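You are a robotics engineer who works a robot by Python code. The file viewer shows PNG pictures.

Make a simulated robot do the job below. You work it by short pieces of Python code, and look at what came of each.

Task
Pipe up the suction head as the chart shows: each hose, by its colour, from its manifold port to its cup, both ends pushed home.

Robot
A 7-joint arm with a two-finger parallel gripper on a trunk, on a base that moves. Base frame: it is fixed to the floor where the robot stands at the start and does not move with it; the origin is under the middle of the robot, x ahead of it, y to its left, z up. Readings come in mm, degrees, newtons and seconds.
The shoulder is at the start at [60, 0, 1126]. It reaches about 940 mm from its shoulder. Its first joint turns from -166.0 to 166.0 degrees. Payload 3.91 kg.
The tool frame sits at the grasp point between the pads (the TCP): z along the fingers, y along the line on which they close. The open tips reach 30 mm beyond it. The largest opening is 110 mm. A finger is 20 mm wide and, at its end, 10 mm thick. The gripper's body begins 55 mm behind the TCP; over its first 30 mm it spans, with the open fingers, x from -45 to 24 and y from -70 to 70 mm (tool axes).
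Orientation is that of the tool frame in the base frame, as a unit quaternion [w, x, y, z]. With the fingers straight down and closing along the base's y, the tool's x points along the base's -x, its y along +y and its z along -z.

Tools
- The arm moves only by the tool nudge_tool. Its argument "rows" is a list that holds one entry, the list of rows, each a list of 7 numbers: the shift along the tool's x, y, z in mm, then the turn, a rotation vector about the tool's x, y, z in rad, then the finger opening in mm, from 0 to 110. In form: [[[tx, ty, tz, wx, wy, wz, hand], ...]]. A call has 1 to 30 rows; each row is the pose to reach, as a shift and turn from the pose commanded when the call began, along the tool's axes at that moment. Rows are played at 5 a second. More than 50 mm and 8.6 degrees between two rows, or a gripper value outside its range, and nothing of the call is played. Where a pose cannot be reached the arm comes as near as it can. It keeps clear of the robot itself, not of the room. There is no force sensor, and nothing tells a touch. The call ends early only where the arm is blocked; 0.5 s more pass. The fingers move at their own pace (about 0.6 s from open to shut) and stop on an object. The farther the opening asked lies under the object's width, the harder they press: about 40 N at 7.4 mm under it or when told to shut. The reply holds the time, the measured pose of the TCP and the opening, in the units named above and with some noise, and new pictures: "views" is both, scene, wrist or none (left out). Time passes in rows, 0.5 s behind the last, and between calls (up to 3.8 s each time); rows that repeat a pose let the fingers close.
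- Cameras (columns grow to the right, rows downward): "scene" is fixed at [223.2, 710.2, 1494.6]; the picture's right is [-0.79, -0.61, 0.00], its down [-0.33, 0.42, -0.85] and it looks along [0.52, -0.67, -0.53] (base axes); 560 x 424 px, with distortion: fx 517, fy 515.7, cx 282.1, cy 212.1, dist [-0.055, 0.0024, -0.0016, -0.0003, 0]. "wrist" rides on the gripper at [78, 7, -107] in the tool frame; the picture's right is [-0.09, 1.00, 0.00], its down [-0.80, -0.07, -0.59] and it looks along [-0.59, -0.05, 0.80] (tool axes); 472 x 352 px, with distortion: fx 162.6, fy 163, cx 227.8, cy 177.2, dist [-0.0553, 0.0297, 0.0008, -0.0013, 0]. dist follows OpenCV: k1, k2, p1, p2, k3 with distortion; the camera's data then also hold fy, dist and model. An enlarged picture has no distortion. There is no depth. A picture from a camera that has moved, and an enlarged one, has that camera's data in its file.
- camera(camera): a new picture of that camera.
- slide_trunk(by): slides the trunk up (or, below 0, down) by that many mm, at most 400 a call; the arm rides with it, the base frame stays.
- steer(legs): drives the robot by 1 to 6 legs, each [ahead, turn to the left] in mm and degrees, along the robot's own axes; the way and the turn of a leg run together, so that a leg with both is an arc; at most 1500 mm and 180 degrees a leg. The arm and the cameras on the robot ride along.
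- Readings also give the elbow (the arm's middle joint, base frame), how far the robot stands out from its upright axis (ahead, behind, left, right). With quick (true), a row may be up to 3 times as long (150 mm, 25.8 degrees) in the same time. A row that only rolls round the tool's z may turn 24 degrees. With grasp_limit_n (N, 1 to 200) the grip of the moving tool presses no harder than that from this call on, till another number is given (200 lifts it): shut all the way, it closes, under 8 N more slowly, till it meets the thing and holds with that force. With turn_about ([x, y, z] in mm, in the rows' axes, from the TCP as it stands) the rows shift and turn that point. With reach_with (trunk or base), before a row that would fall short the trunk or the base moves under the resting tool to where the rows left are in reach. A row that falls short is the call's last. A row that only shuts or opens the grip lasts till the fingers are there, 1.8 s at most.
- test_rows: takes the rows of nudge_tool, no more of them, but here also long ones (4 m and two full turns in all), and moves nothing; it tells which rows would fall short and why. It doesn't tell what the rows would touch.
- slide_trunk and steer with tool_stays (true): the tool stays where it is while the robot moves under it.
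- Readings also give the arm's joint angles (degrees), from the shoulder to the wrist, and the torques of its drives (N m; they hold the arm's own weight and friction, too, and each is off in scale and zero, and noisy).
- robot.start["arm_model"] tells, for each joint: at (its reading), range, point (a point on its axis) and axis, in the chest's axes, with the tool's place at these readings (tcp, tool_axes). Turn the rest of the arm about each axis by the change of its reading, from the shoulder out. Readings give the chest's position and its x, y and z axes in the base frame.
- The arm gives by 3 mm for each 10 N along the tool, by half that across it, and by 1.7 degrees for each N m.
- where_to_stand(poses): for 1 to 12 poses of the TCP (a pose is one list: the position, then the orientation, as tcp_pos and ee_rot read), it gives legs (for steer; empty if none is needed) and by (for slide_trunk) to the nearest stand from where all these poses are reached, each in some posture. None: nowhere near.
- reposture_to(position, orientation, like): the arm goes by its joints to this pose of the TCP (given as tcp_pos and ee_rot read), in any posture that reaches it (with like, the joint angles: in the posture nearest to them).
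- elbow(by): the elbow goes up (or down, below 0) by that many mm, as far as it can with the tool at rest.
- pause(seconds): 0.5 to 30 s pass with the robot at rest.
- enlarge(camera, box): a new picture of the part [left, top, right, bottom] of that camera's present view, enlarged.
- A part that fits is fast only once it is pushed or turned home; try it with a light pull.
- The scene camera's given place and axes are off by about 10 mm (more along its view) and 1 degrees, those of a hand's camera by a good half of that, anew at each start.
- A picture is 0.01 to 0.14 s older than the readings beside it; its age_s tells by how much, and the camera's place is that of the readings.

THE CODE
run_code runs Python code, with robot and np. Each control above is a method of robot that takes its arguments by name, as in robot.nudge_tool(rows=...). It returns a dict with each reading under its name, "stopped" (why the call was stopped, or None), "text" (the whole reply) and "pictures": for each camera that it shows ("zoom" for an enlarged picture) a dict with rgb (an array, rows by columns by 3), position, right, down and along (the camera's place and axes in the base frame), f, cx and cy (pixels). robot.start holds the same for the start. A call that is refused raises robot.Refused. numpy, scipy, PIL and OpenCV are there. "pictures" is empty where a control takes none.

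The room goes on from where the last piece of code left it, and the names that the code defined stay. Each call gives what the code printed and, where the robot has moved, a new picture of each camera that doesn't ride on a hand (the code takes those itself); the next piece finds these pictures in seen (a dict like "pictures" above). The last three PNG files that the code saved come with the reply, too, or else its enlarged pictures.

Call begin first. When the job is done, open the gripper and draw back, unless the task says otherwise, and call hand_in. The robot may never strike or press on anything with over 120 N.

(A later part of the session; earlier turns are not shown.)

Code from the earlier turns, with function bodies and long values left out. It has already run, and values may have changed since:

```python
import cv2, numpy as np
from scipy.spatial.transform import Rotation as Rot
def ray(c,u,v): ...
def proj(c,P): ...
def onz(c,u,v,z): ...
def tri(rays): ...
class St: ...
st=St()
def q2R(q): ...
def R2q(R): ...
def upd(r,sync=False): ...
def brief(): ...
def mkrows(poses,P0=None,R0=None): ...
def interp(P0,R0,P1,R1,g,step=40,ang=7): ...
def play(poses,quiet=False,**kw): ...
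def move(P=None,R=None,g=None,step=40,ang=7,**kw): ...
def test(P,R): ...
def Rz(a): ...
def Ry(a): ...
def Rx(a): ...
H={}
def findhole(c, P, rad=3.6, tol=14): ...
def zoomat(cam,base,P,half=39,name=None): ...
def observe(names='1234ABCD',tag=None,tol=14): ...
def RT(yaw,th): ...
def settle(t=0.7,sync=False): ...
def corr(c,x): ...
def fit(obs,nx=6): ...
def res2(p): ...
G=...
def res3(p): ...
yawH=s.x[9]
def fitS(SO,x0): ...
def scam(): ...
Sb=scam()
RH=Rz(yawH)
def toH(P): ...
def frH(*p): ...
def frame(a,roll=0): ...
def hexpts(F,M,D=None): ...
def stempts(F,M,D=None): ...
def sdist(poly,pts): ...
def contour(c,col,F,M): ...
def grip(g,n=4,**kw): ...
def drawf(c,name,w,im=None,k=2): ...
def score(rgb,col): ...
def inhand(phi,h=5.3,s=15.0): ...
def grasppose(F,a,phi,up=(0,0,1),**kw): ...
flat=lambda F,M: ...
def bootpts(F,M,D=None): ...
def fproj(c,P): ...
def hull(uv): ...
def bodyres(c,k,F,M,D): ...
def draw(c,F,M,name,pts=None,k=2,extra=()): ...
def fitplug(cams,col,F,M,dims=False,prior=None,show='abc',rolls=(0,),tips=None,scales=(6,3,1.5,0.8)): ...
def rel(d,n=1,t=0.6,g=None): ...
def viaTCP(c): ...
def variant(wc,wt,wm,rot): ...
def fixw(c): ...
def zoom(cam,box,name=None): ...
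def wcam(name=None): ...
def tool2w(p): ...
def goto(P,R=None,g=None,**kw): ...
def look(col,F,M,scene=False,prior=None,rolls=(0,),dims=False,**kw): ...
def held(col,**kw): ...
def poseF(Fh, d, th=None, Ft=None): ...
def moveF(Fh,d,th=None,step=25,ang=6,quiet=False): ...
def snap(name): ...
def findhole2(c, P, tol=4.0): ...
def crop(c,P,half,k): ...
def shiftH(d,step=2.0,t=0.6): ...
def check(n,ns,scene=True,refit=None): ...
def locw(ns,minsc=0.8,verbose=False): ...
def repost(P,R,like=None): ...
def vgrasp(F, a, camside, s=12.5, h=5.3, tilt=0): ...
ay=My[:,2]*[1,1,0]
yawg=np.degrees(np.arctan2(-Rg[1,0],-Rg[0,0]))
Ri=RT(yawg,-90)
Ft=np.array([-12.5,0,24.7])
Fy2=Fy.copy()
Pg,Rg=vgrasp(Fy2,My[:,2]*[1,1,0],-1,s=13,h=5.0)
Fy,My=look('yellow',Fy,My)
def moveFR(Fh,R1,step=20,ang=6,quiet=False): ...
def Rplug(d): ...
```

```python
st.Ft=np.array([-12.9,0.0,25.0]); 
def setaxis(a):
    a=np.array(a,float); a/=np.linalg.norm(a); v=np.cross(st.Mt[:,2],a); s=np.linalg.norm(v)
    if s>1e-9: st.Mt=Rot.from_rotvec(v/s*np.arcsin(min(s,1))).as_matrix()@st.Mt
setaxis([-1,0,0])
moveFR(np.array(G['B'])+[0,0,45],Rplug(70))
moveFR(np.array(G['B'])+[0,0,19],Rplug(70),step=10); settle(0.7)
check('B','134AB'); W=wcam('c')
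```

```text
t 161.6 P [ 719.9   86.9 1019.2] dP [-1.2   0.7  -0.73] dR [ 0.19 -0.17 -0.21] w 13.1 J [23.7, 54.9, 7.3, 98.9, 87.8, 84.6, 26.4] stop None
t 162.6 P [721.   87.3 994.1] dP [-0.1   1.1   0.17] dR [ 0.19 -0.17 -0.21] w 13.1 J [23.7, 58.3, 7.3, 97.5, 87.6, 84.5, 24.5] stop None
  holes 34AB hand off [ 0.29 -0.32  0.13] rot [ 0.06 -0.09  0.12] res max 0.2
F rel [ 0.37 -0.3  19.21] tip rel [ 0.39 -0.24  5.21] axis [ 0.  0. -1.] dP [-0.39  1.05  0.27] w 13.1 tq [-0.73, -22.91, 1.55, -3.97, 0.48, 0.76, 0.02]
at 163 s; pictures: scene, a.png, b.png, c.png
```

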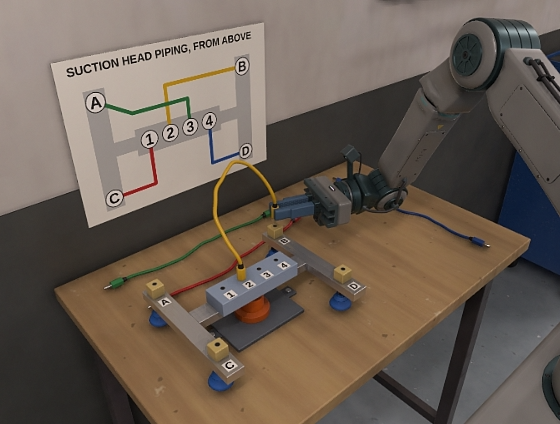

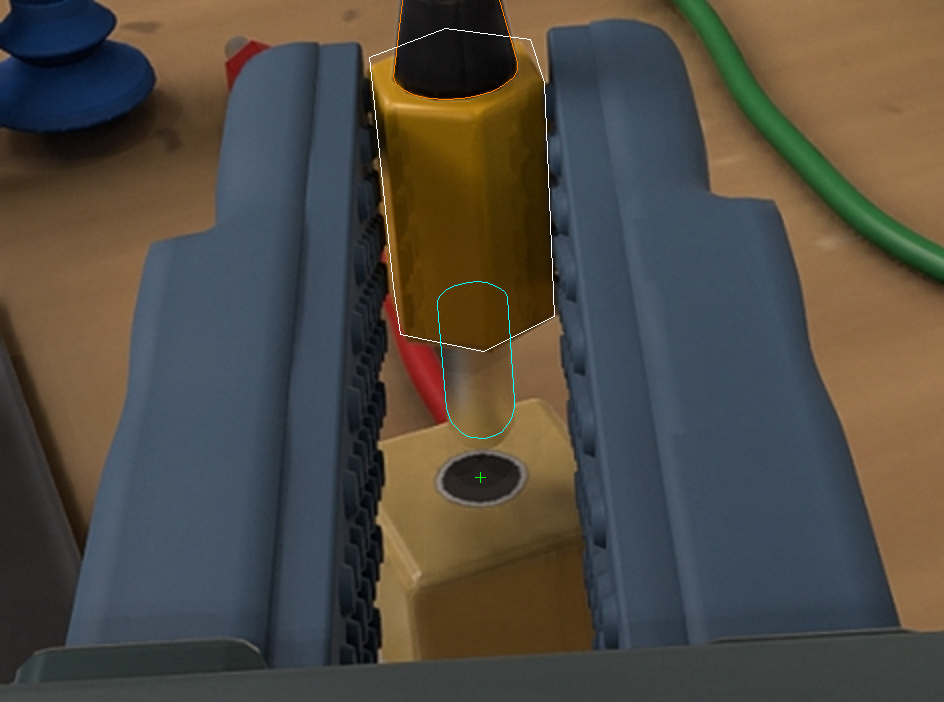

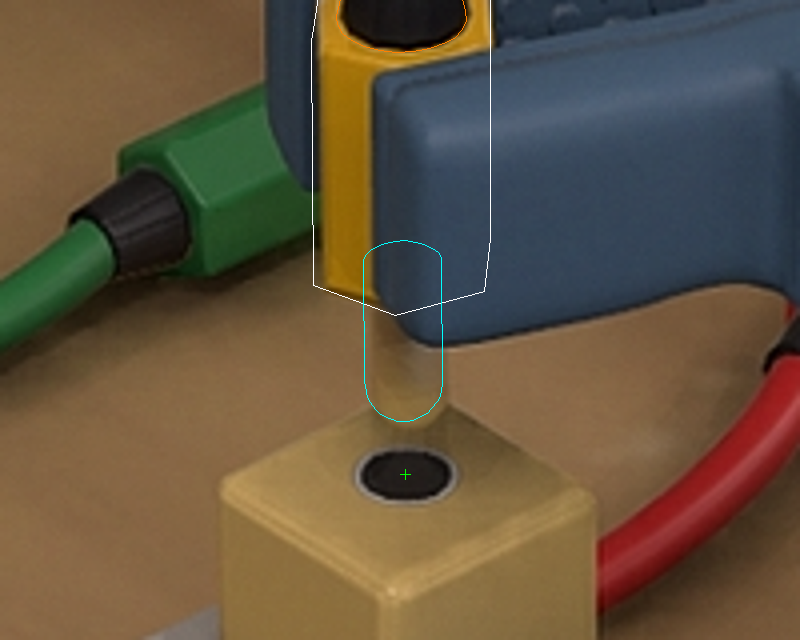

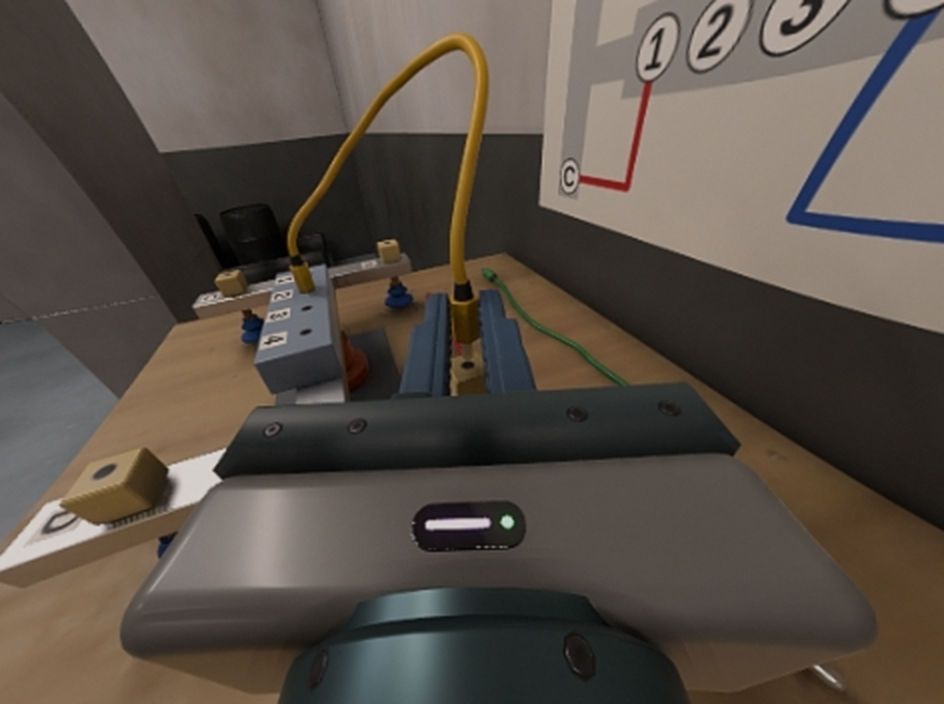

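```python
shiftH([-0.25,0.45,-3]); 
shiftH([0,0,-7]); check('B','34A',scene=False)
shiftH([0,0,-5]); check('B','34A',scene=False)
shiftH([0,0,-4]); check('B','34A')
```

```text
holes 34A hand off [ 0.4  -0.43  0.79] rot [-0.01 -0.02 -0.05] res max 0.2
F rel [0.18 0.11 9.99] tip rel [ 0.22  0.21 -4.01] axis [ 0.    0.01 -1.  ] dP [-0.49  1.96  0.47] w 13.1 tq [-0.84, -21.38, 1.08, -3.18, 0.16, 0.26, 0.02]
  holes 34A hand off [ 0.36 -0.8   1.96] rot [ 0.1  -0.07 -0.01] res max 0.1
F rel [ 0.17 -0.26  6.15] tip rel [ 0.24 -0.14 -7.85] axis [ 0.01  0.01 -1.  ] dP [-0.72  1.    1.57] w 13.1 tq [-0.84, -20.74, 0.77, -3.04, 0.02, 0.08, 0.03]
  holes 34A hand off [ 0.02 -0.07  4.09] rot [0.07 0.02 0.  ] res max 0.2
F rel [-0.14  0.48  4.33] tip rel [-0.07  0.61 -9.67] axis [ 0.01  0.01 -1.  ] dP [0.02 0.83 5.07] w 13.1 tq [-1.33, -18.16, 0.04, -1.73, -0.71, -0.66, 0.05]
at 169 s; pictures: scene, a.png, b.png
```

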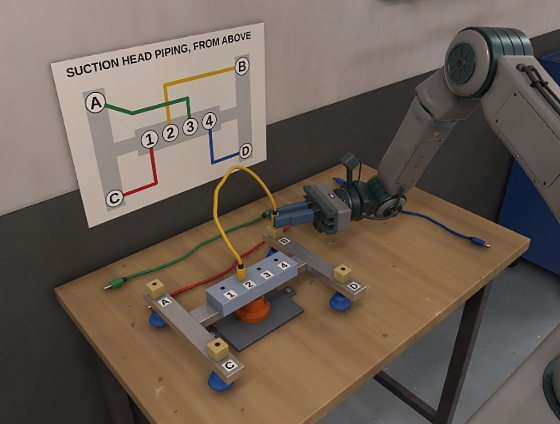

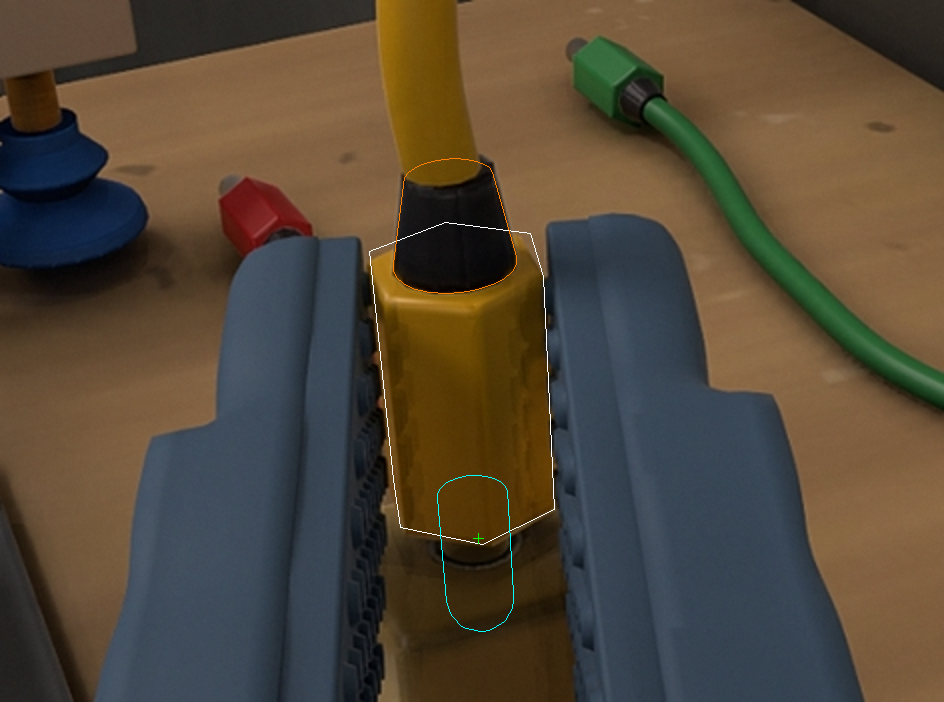

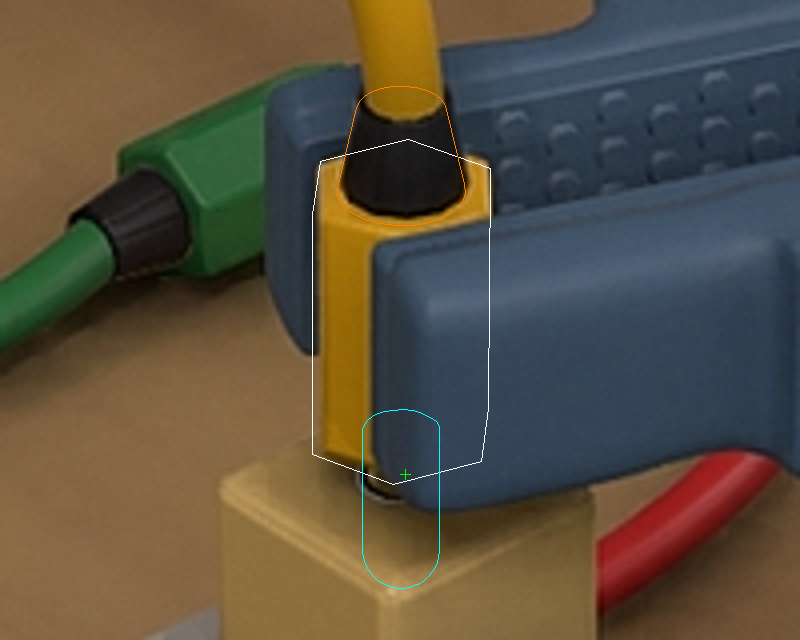

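```python
shiftH([0,0,-2.5]); check('B','34A',scene=False)
shiftH([0,0,-2.5]); check('B','34A',scene=False)
shiftH([0,0,-1.5]); check('B','34A')
```

```text
holes 34A hand off [-0.03  0.11  3.8 ] rot [ 0.09 -0.02 -0.01] res max 0.0
F rel [-0.18  0.66  1.55] tip rel [ -0.1    0.81 -12.45] axis [ 0.01  0.01 -1.  ] dP [-0.39  0.86  3.97] w 13.1 tq [-1.45, -17.87, -0.07, -1.65, -0.75, -0.76, 0.05]
  holes 34A hand off [ 0.1  -0.07  4.09] rot [ 0.08 -0.02 -0.02] res max 0.1
F rel [-0.09  0.49 -0.66] tip rel [ -0.04   0.64 -14.66] axis [ 0.    0.01 -1.  ] dP [-0.23  1.09  4.27] w 13.1 tq [-1.42, -17.74, -0.03, -1.66, -0.72, -0.74, 0.04]
  holes 34A hand off [ 0.28 -0.53  5.9 ] rot [ 0.15 -0.04 -0.04] res max 0.1
F rel [ 0.09  0.04 -0.32] tip rel [  0.19   0.21 -14.32] axis [ 0.01  0.01 -1.  ] dP [-0.33  1.07  5.67] w 13.1 tq [-1.49, -15.25, -0.76, -0.9, -1.15, -1.47, 0.0]
at 173 s; pictures: scene, a.png, b.png
```

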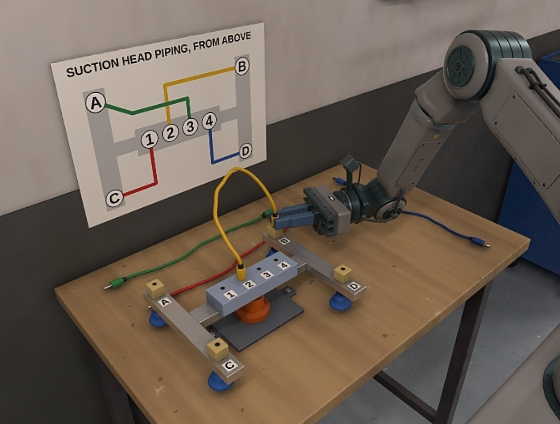

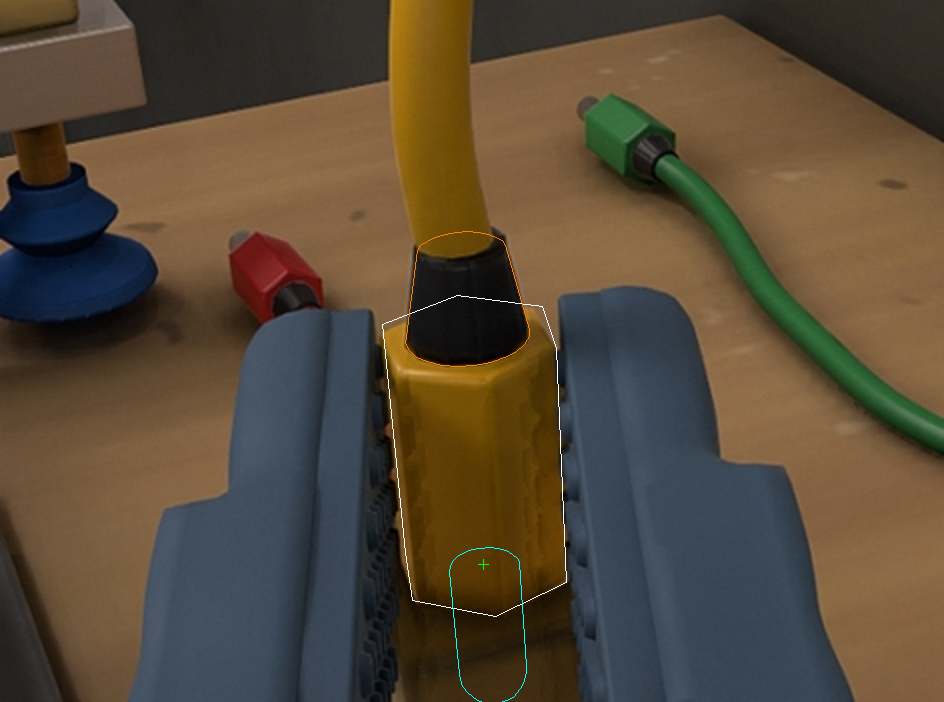

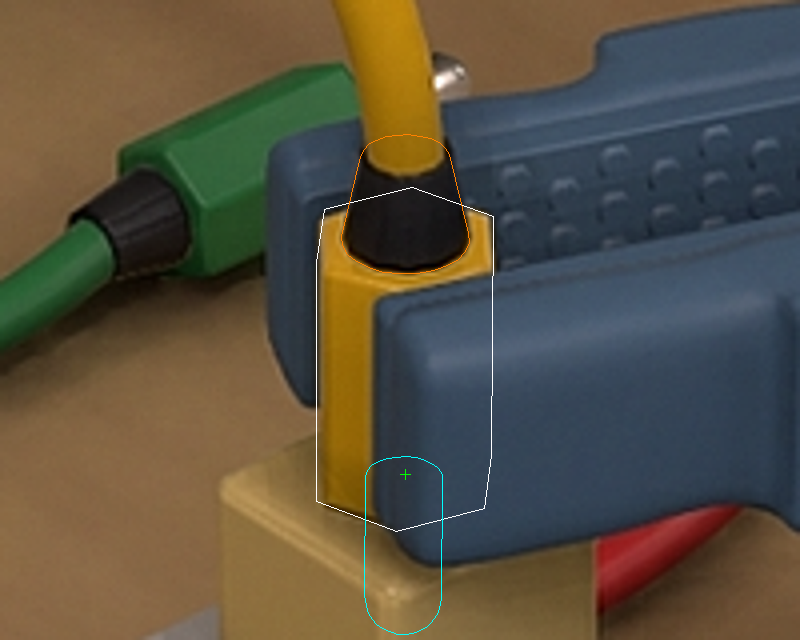

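```python
shiftH([0,0,5.8+2.8]); check('B','34A',scene=False)
shiftH([0,0,-2.8]); 
grip(26,4); move(st.cP-st.cR[:,2]*25+[0,0,4],step=10); settle(0.5)
def seat(col,n,ns,M0=None):
    fx=locw(ns); b=wcam(); zw=fx(zoomat('wrist',b,H[n]+[0,0,14]))
    F2,M2=fitplug([zw],col,H[n],st.eR@st.Mt if M0 is None else M0,prior=lambda F,M:np.r_[(F-H[n])[:2]/0.1,M[:2,2]/0.005])
    print('gap',n,(F2-H[n])[2]); return F2,M2
seat('yellow','B','34A')
zs=zoomat('scene',Sb,H['B']+[0,0,10],47,'b')
```

```text
holes 34A hand off [ 0.64 -0.52 -1.82] rot [-0. -0.  0.] res max 0.1
F rel [ 0.31 -0.14  0.1 ] tip rel [  0.24  -0.22 -13.9 ] axis [-0.01 -0.01 -1.  ] dP [ 0.01  1.44 -2.33] w 13.1 tq [-0.59, -27.46, 2.78, -5.77, 1.46, 1.91, 0.02]
t 177.1 P [720.8  88.5 973.2] dP [-0.13  1.82 -1.03] dR [-0.01  0.18 -0.03] w 25.4 J [22.9, 60.7, 6.4, 96.4, 87.8, 84.8, 23.4] stop None
t 178.1 P [708.4  65.9 979.3] dP [0.03 0.83 1.07] dR [-0.08  0.14 -0.1 ] w 25.4 J [24.9, 60.0, 5.4, 96.6, 85.9, 86.6, 23.9] stop None
  holes 34A hand off [ 0.87 -0.67  0.18] rot [0.05 0.01 0.01] res max 0.2
fit cost 607.6 med 0.36 F [733.52 107.87 962.27] H [  84.85 -124.97   -5.76] axis [-0.01 -0.01 -1.  ] corner [ 0.67 -0.75 -0.  ] {}
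gap B 0.24116248723089484
at 179 s; pictures: scene, a.png, b.png
```

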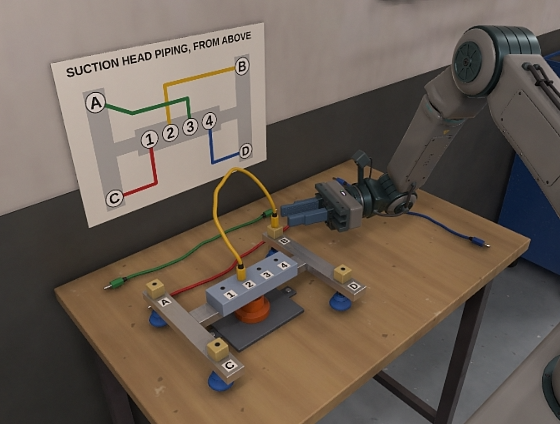

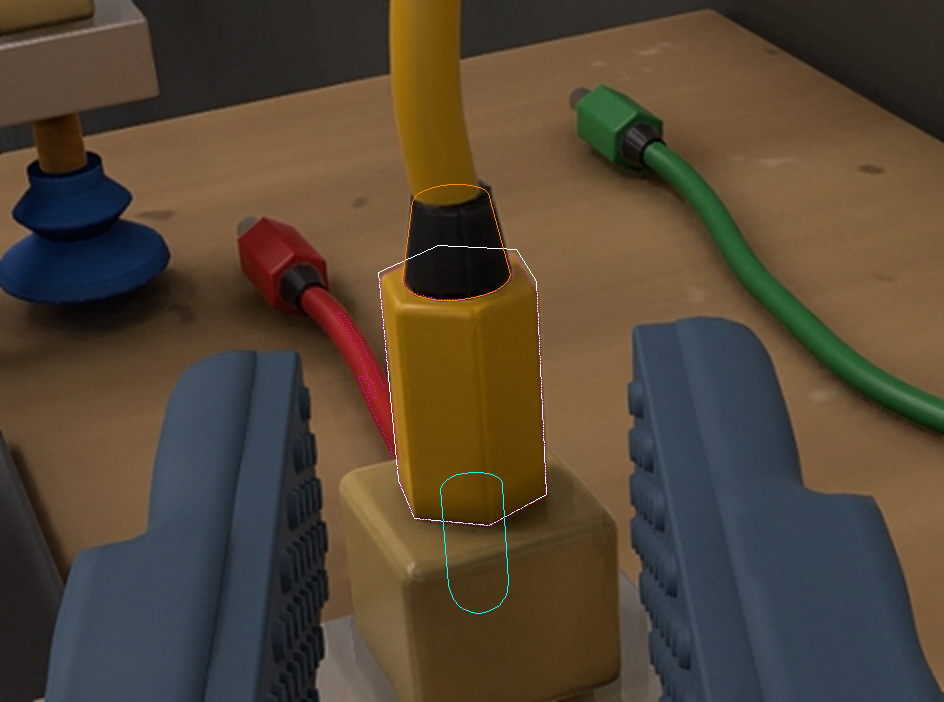

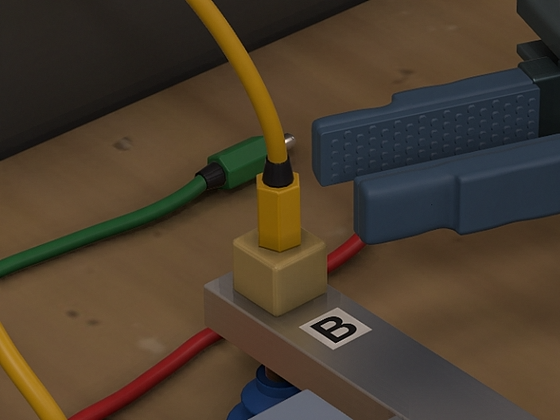

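```python
st.cP=st.cP+st.off*0.7
move(st.cP-st.cR[:,2]*50+[0,0,40],step=25)
move(frH(0,-260,200),step=30); settle(0.5)
Wa=wcam('a')
move(frH(-130,-200,260),RT(-90,-80)); settle(0.5)
Wb2=wcam('b')
```

```text
t 179.7 P [ 684.2   22.3 1019. ] dP [0.44 1.03 0.64] dR [-0.01  0.18 -0.03] w 25.4 J [29.1, 54.9, 3.7, 98.2, 82.2, 90.5, 27.3] stop None
t 181.3 P [ 625.8   -9.5 1168.6] dP [-0.36  0.56  0.57] dR [-0.09  0.32 -0.03] w 25.4 J [33.9, 35.0, 0.9, 105.4, 79.1, 97.9, 39.0] stop None
t 183.2 P [ 508.1   72.  1228.9] dP [-0.7   0.05  0.87] dR [ 0.02 -0.01 -0.11] w 25.4 J [31.2, 20.1, 2.4, 111.6, 53.9, 109.9, 38.4] stop None
at 184 s; pictures: scene, a.png, b.png
```

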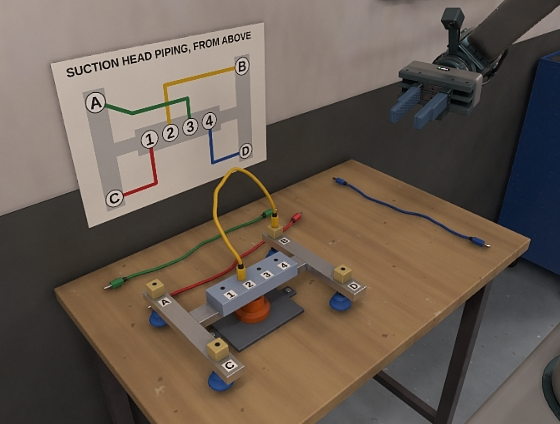

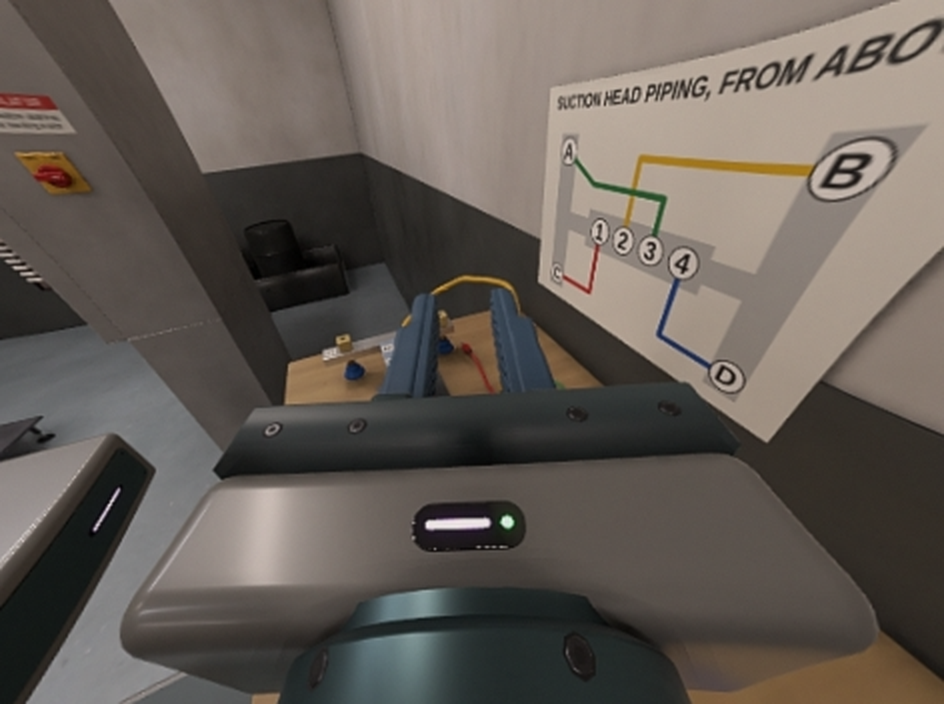

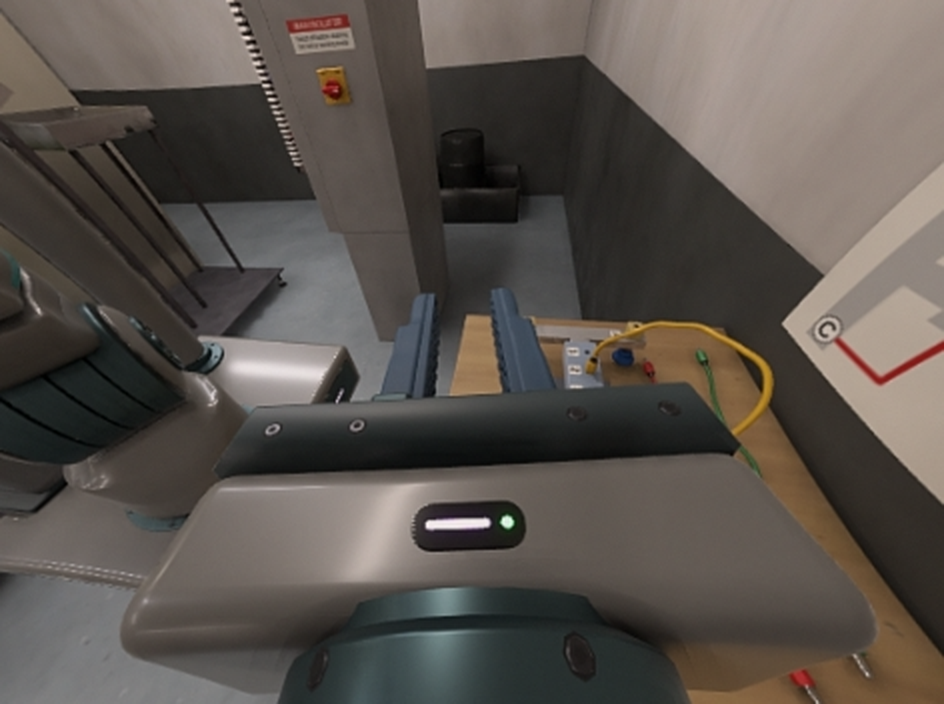

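```python
for n,a,b in [('switch',(52,175),(333,89)),('cab_corner',(220,320),(408,232)),('trunkcorner',(118,434),(346,346)),('trunk2',(155,468),(358,370))]:
    P,e=tri([ray(Wa,a[0]/2-.25,a[1]/2-.25),ray(Wb2,b[0]/2-.25,b[1]/2-.25)]); print(n,P,toH(P),e)
for p in [(380,341),(449,300),(466,316),(724,318)]:
    print(toH(onz(Wb2,p[0]/2,p[1]/2,0)),toH(onz(Wb2,p[0]/2,p[1]/2,881)))
print(toH([100.4,170.4,1126]),st.r['stands out'])
```

```text
switch [ 134.05 1259.46 1203.12] [-708.53  902.69  235.09] [0.3, 0.3]
cab_corner [ 262.75 1348.93  675.51] [-597.65 1013.48 -292.52] [1.3, 1.3]
trunkcorner [298.13 365.23 950.42] [-389.14   51.48  -17.61] [0.6, 0.6]
trunk2 [279.99 398.11 849.24] [-412.8    80.64 -118.79] [1.3, 1.3]
[-893.21  986.04 -968.03] [-373.08  133.72  -87.03]
[-545.09 1404.24 -968.03] [-256.28  274.02  -87.03]
[-408.16 1249.19 -968.03] [-210.34  222.    -87.03]
[1106.84 1345.22 -968.03] [297.94 254.22 -87.03]
[-549.37 -175.2   157.97] [517.0, 253.0, 258.0, 274.0]
at 184 s; pictures: none, as the robot has not moved
```

```python
move(frH(-130,-200,280),RT(-100,0))
def drive(legs):
    r=robot.steer(legs=legs); upd(r,True); print('stopped',r['stopped'],'chest',toH(r['chest position']),'heading',r['robot x, y, heading'][2]-yawH,r['stands out'])
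    settle(0.7,True); wcam(); st.cR=st.eR.copy()
drive([[0,90],[115,0],[0,-90]])
drive([[50,0]])
print(toH(st.cP))
W=wcam('w')
```

```text
t 186.5 P [ 507.1   72.7 1249.2] dP [-1.7   0.75  1.17] dR [-0.1  -0.24  0.18] w 25.4 J [14.4, -4.3, 10.3, 109.2, 0.8, 74.7, 85.0] stop None
stopped None chest [-550.13  -61.04  158.77] heading 0.5691605207284134 [474.0, 256.0, 258.0, 258.0]
stopped None chest [-501.85  -60.61  158.87] heading 0.7691605207284127 [475.0, 257.0, 258.0, 258.0]
[-82.52 -78.97 280.47]
at 198 s; pictures: scene, w.png
```

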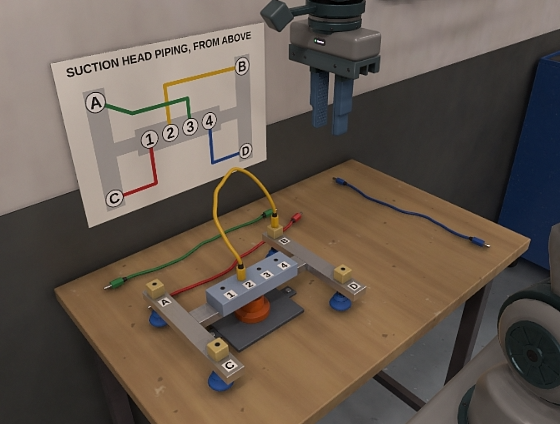

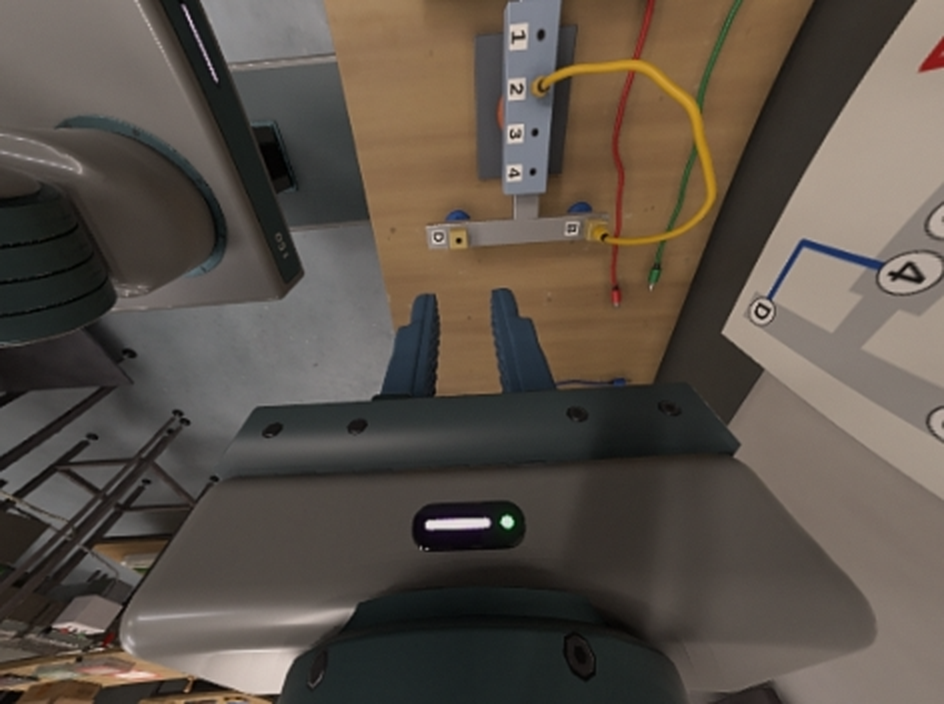

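```python
def trace(Wc,Sc,col,pts,zr=(885,1180)):
    sc=score(Sc['rgb'],col); out=[]
    for u,v in pts:
        o,d=ray(Wc,u/2-.25,v/2-.25); zz=np.arange(*zr,1.); P=o+d*((zz-o[2])/d[2])[:,None]
        uv=proj(Sc,P).astype(np.float32); s=cv2.remap(sc,uv[:,0:1],uv[:,1:2],cv2.INTER_LINEAR)[:,0]
        pk=[i for i in range(1,len(s)-1) if s[i]>-0.01 and s[i]>=s[max(0,i-8):i+9].max()]
        print((u,v),[toH(P[i]).round(0).tolist() for i in pk])
fx=locw('134D'); st.cP=st.cP+st.off; W=wcam()
trace(W,scam(),'yellow',[(590,68),(640,67),(695,110),(713,190),(680,232),(640,240)])
print(toH(onz(W,308,147.5,887)),toH(onz(W,327,137,887)))
```

```text
holes 134D hand off [0.6  0.39 0.46] rot [-0.01 -0.01  0.08] res max 0.1
(590, 68) [[55.0, 31.0, -24.0], [27.0, 25.0, 62.0], [-16.0, 15.0, 195.0]]
(640, 67) [[57.0, 21.0, 83.0], [11.0, 14.0, 188.0]]
(695, 110) [[90.0, -7.0, 111.0]]
(713, 190) [[235.0, -93.0, -42.0], [118.0, -59.0, 119.0]]
(680, 232) [[119.0, -97.0, 96.0]]
(640, 240) [[98.0, -112.0, 69.0]]
[ 165.05 -252.85  -81.03] [ 217.99 -219.73  -81.03]
at 198 s; pictures: 580_zoom.png, 581_zoom.png, 582_zoom.png
```

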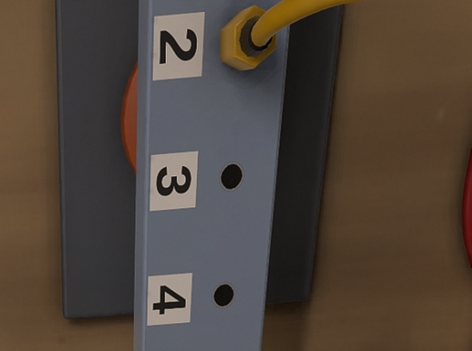

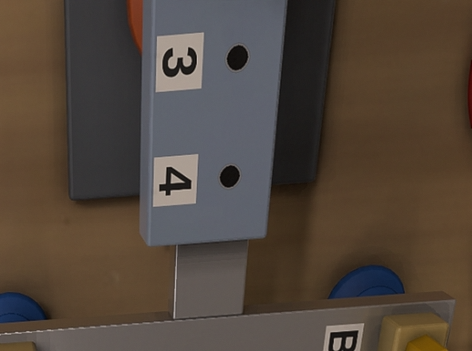

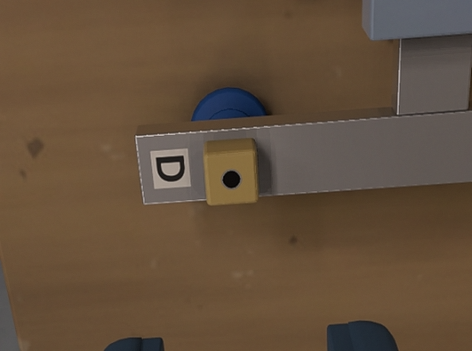

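```python
Mr=frame(Rz(18)@np.array([-0.19,-0.98,0]),30); Fr=frH(167,-263,-81)
Pg,Rg=vgrasp(Fr,Mr[:,2],1)
move(frH(0,-270,270),RT(0,0),quiet=True)
move(frH(140,-290,150),Rg,g=28); goto(Pg+[0,0,25],Rg)
Fr,Mr=look('red',Fr,Mr,prior=flat)
```

```text
t 204.5 P [ 758.4  -63.6 1115.7] dP [-0.27  0.71 -2.33] dR [0.06 0.41 0.03] w 28.7 J [33.0, 42.8, 20.3, 65.2, -14.3, 74.7, -120.5] stop None
t 206.5 P [788.3 -30.4 935.7] dP [-0.18 -0.31 -1.03] dR [ 0.07  0.25 -0.06] w 28.7 J [27.9, 55.5, 17.6, 72.0, -17.8, 55.4, -113.8] stop None
fit cost 112.6 med 0.41 F [789.64 -42.29 888.49] H [ 166.59 -262.86  -79.54] axis [ 0.11 -0.99  0.  ] corner [0.86 0.09 0.51] {}
 in tool [12.28 -0.02 48.23] axis [ 1.    0.01 -0.  ] phi -0.1
at 207 s; pictures: scene, a.png
```

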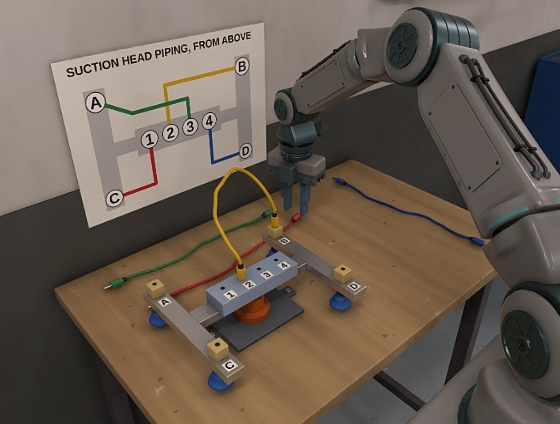

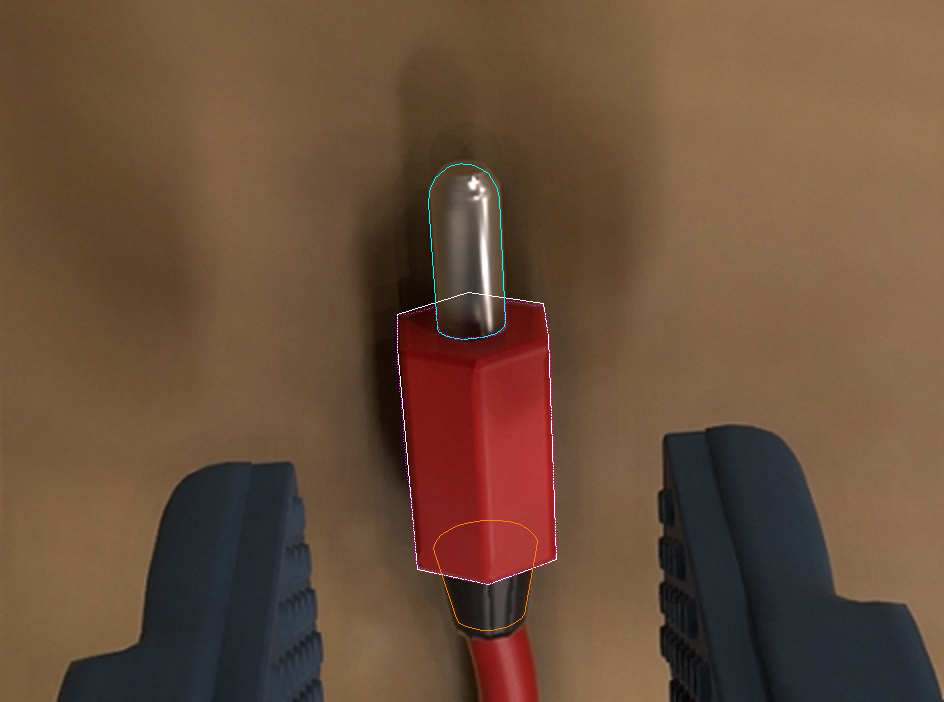

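```python
Fr[2]=887.3
Pg,Rg=vgrasp(Fr,Mr[:,2],1,h=4.5)
goto(Pg,Rg,step=12); grip(16,2,quiet=True); grip(0,4)
move(st.cP+[0,0,2],quiet=True)
Fr=frH(140,-422,-80.7); ar=RH@np.array([0.0,-1,0]); P2,R2=vgrasp(Fr,ar,1,h=4.5)
move(P2+[0,0,2],R2,step=15,ang=4); move(P2,quiet=True)
grip(28,3); move(st.cP+[0,0,60],step=30)
Pg,Rg=grasppose(Fr,ar,50,s=17)
move(Pg+[0,0,60],Rg); goto(Pg+[0,0,18],Rg)
Mr=frame(ar,30)
Fr,Mr=look('red',Fr,Mr,prior=flat); print(st.r['elbow'])
```

```text
t 207.8 P [786.6 -30.2 911.9] dP [-1.66 -0.35 -0.89] dR [0.1  0.25 0.03] w 28.7 J [27.7, 57.4, 17.1, 72.4, -18.2, 53.1, -113.2] stop None
t 209.8 P [786.5 -30.  911.4] dP [-1.76 -0.15 -1.39] dR [0.1  0.25 0.03] w 13.3 J [27.7, 57.4, 17.1, 72.4, -18.2, 53.0, -113.1] stop None
t 212.9 P [ 736.  -181.4  914.6] dP [-1.57  0.53 -0.23] dR [0.25 0.06 0.1 ] w 13.3 J [38.2, 64.0, 14.4, 56.9, -14.7, 60.8, -114.1] stop None
t 214.5 P [ 736.4 -182.2  913.1] dP [-1.17 -0.27  0.27] dR [0.09 0.07 0.19] w 28.4 J [38.1, 64.3, 14.3, 56.8, -14.8, 60.7, -114.1] stop None
t 215.3 P [ 736.9 -182.5  972.1] dP [-0.67 -0.57 -0.73] dR [0.09 0.07 0.1 ] w 28.4 J [38.3, 59.6, 15.0, 56.0, -14.1, 66.0, -114.4] stop None
t 217.4 P [ 741.  -161.9  969.9] dP [-0.29 -0.69  0.93] dR [ 0.21 -0.04  0.33] w 28.4 J [4.3, 55.7, -20.8, 80.8, -49.1, 42.7, -67.6] stop None
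t 218.8 P [ 740.  -162.4  926.3] dP [-1.29 -1.19 -0.67] dR [0.29 0.03 0.29] w 28.4 J [4.1, 60.4, -21.4, 79.7, -49.8, 40.5, -64.1] stop None
fit cost 72.8 med 0.25 F [ 735.67 -192.34  889.74] H [ 139.96 -420.08  -78.29] axis [-0.17 -0.99  0.  ] corner [ 0.86 -0.14  0.49] {}
 in tool [-7.95  0.02 48.2 ] axis [ 0.65 -0.01  0.76] phi 49.7
[557.5, 168.4, 1283.3]
at 219 s; pictures: scene, a.png
```

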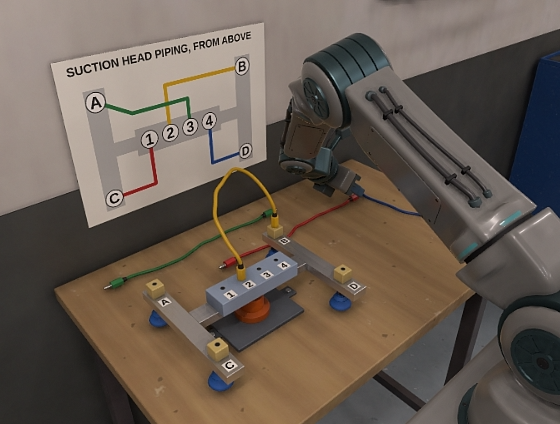

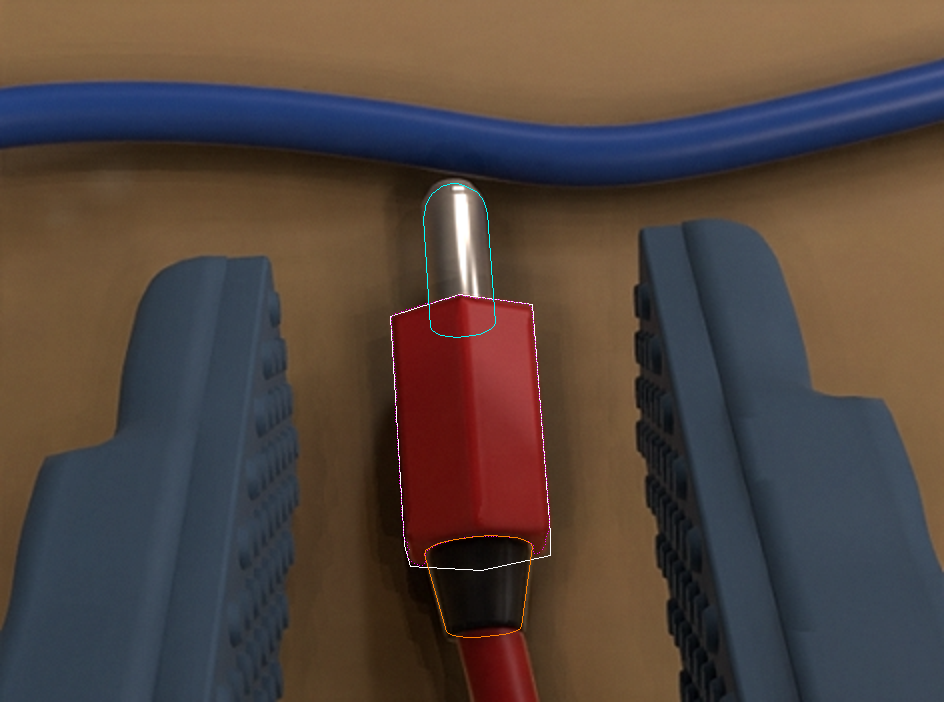

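```python
ZP=887.2
ontable=lambda F,M:np.array([M[2,2]/0.001,(F[2]-ZP)/0.02])
Fr,Mr=look('red',Fr,Mr,prior=ontable)
Pg,Rg=grasppose(Fr,Mr[:,2],50,s=16.5,h=5.0)
goto(Pg,Rg,step=6,g=24)
Fr,Mr=look('red',Fr,Mr,prior=ontable); Ft0,Mt0=st.Ft.copy(),st.Mt.copy()
grip(15,2,quiet=True); grip(0,4)
look('red',Fr,Mr,show='b'); print('want',inhand(50,s=16.5,h=5)[0])
```

```text
fit cost 176.3 med 0.65 F [ 735.56 -193.3   887.21] H [ 140.03 -421.04  -80.82] axis [-0.17 -0.99  0.  ] corner [ 0.85 -0.15  0.51] {}
 in tool [-9.26 -0.04 50.58] axis [ 0.65 -0.    0.76] phi 49.7
t 220.3 P [ 740.9 -160.1  908.4] dP [-0.26  0.62 -0.75] dR [ 0.3   0.03 -0.12] w 24.2 J [3.8, 62.4, -21.6, 79.2, -50.0, 39.7, -62.6] stop None
fit cost 183.8 med 0.54 F [ 735.   -194.07  887.21] H [ 139.62 -421.9   -80.82] axis [-0.17 -0.98  0.  ] corner [ 0.84 -0.15  0.52] {}
 in tool [ 5.18  0.2  40.06] axis [ 0.65 -0.    0.76] phi 49.7
t 222.2 P [ 741.1 -160.1  908.1] dP [-0.06  0.62 -1.05] dR [ 0.3   0.03 -0.12] w 12.5 J [3.9, 62.5, -21.6, 79.1, -50.0, 39.8, -62.7] stop None
fit cost 169.2 med 0.51 F [ 735.09 -194.78  887.4 ] H [ 139.83 -422.59  -80.63] axis [-0.18 -0.98  0.07] corner [ 0.87 -0.12  0.49] {}
 in tool [ 5.77 -0.02 40.46] axis [0.7  0.   0.71] phi 45.4
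want [ 4.44  0.   39.43]
at 222 s; pictures: scene, a.png, b.png
```

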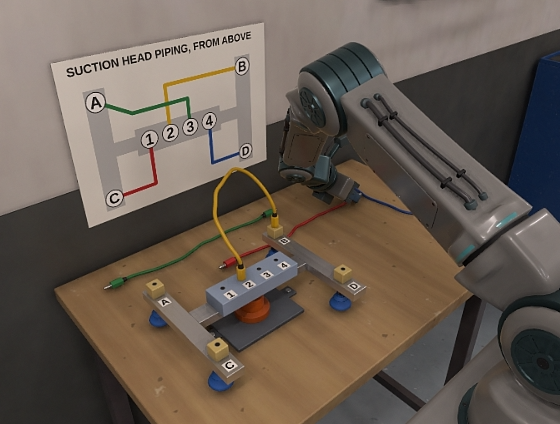

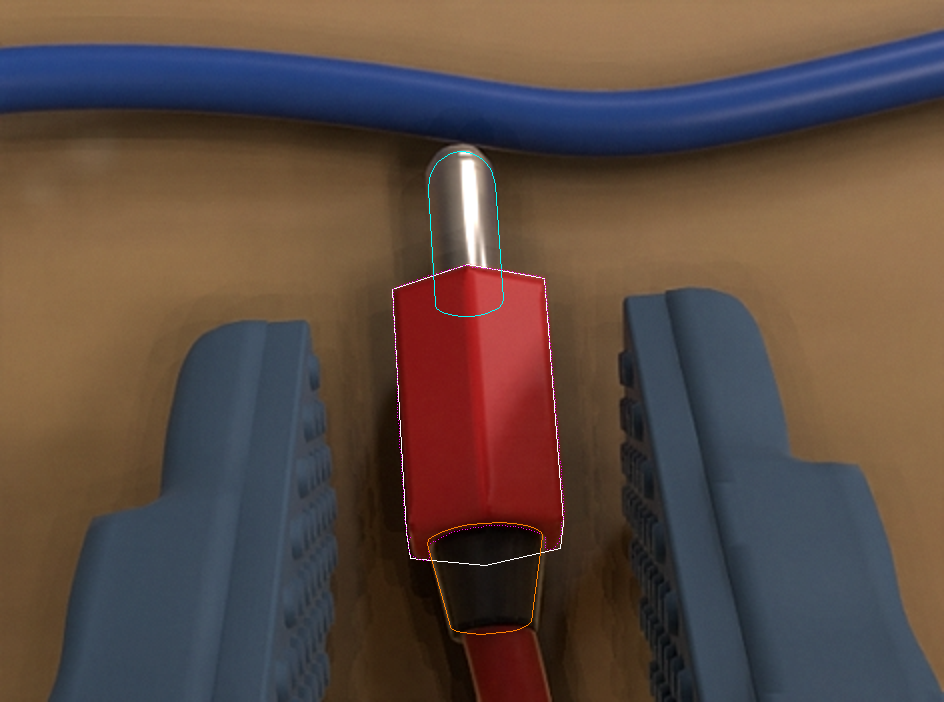

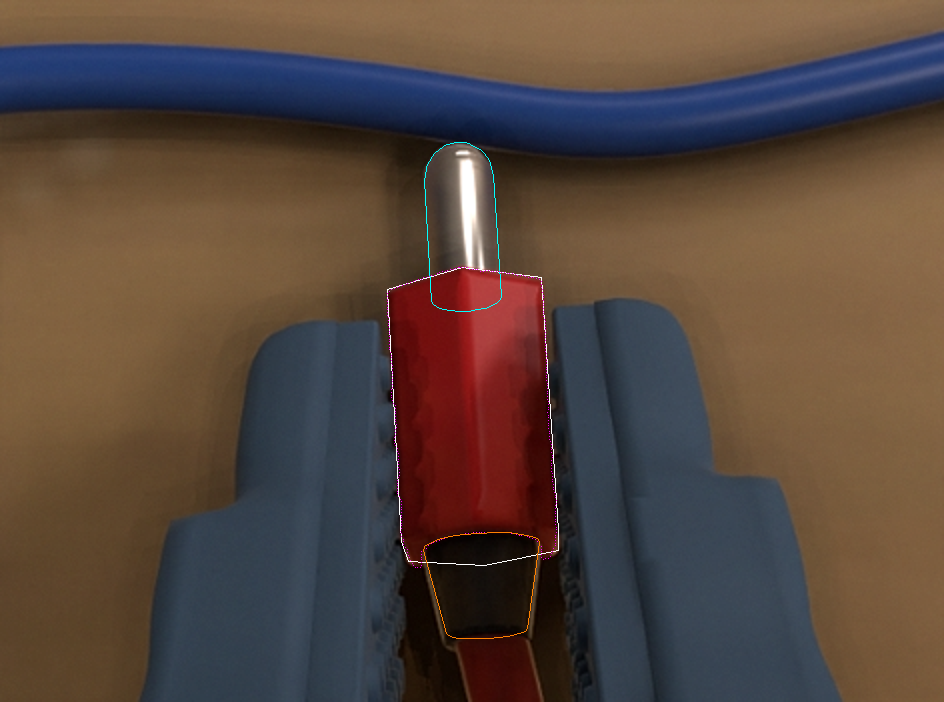

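```python
st.Ft,st.Mt=Ft0.copy(),Mt0.copy(); st.Ft[1]=0
shiftH([0,3,12],step=6,t=0.5)
moveFR([140,-430,60],st.cR,step=20)
moveFR([110,-440,230],RT(80,-20),step=20); snap('c')
moveFR([0,-380,260],Rplug(90),step=20); settle(1.5)
Fw=tool2w(st.Ft); print(proj(Sb,Fw))
```

```text
t 225.6 P [ 738.1 -169.8 1049.9] dP [-1.61 -1.22  0.1 ] dR [ 0.3   0.03 -0.12] w 12.5 J [6.2, 48.3, -18.9, 79.4, -47.2, 48.0, -76.0] stop None
t 228.1 P [ 703.7 -189.9 1233. ] dP [-2.18 -1.53 -0.9 ] dR [-0.18  0.03  0.28] w 12.5 J [28.4, 39.6, 0.0, 51.6, -18.1, 79.4, -116.5] stop None
t 231.9 P [ 608.5 -154.  1259.9] dP [ 7.37 -4.22 -2.04] dR [-4.6   0.75 -0.22] w 12.5 J [62.3, 50.8, 47.7, 40.4, -2.5, 115.1, -112.4] stop None
[[415.72  65.79]]
at 234 s; pictures: scene, c.png
```

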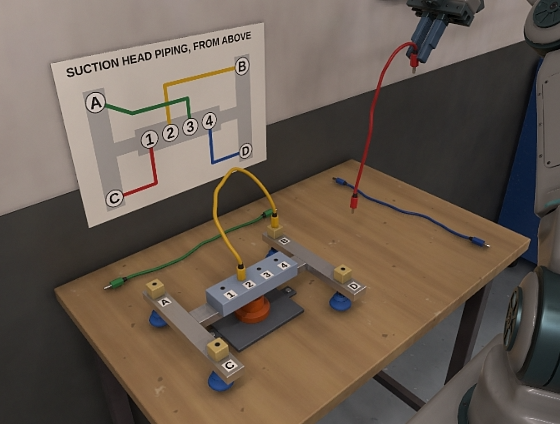

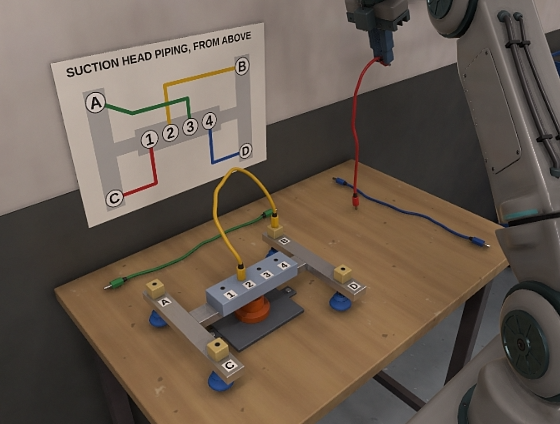

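```python
print(st.r['text'])
def resync():
    settle(0.5,True); wcam(); st.cR=st.eR.copy()
resync()
P1=frH(-30,-260,250); R1=Rplug(45)
print(test(P1-R1@st.Ft,R1))
moveFR([-30,-260,250],R1); settle(1.5); brief()
```

```text
time_s: 233.7
tcp_pos: [608.5, -154.0, 1260.0]
ee_rot: [0.235, -0.608, 0.733, 0.196]
gripper_width: 12.5
joint angles: [62.2, 50.8, 47.6, 40.4, -2.4, 115.1, -112.5]
joint torques: [-0.8, -23.4, 2.92, -5.87, 0.65, 0.16, 0.02]
elbow: [351.6, -22.0, 1344.9]
trunk travel left (down, up): [-571.0, 39.0]
robot x, y, heading: [167.9, 272.0, -9.4]
stands out: [561.0, 257.0, 258.0, 532.0]
chest position: [168.4, 274.6, 1126.4]
chest axes: [[0.9859, -0.1676, -0.0001], [0.1676, 0.9859, 0.0002], [0.0, -0.0002, 1.0]]
every row is in reach
t 242.0 P [ 576.9  -15.8 1251.8] dP [-1.74  1.52 -0.14] dR [ 0.13 -0.33  0.29] w 12.5 J [92.0, 12.1, 52.5, 102.7, 33.2, 69.4, -96.8] stop None
t 243.8 P [ 576.7  -16.  1251.8] dP [-1.94  1.32 -0.14] dR [ 0.04 -0.29  0.54] w 12.5 J [91.9, 12.2, 52.5, 102.6, 33.1, 69.5, -96.8] stop None
at 244 s; pictures: scene
```

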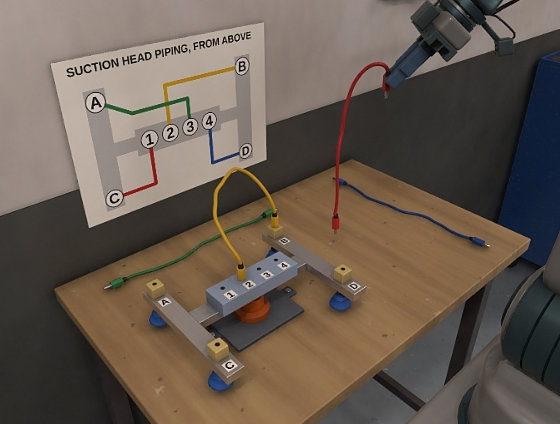

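```python
def showheld(half=100,k=4):
    b=wcam(); Fw=st.cP+st.eR@st.Ft; Mw=st.eR@st.Mt
    zw=zoomat('wrist',b,Fw-4*Mw[:,2]); draw(zw,Fw,Mw,'a'); zs=zoomat('scene',Sb,Fw-4*Mw[:,2],47)
    st.zs=crop(zs,Fw-6*Mw[:,2],half,k); draw(st.zs,Fw,Mw,'b',k=k); st.zw=zw
moveFR([-30,-260,250],Rplug(62)); settle(1.5)
showheld(130,4)
```

```text
t 249.5 P [ 581.8  -20.9 1254.9] dP [-1.29  1.13  2.96] dR [ 0.19 -0.22  0.42] w 12.5 J [87.2, 21.7, 54.6, 93.8, 23.2, 78.6, -101.2] stop None
at 253 s; pictures: scene, a.png, b.png
```

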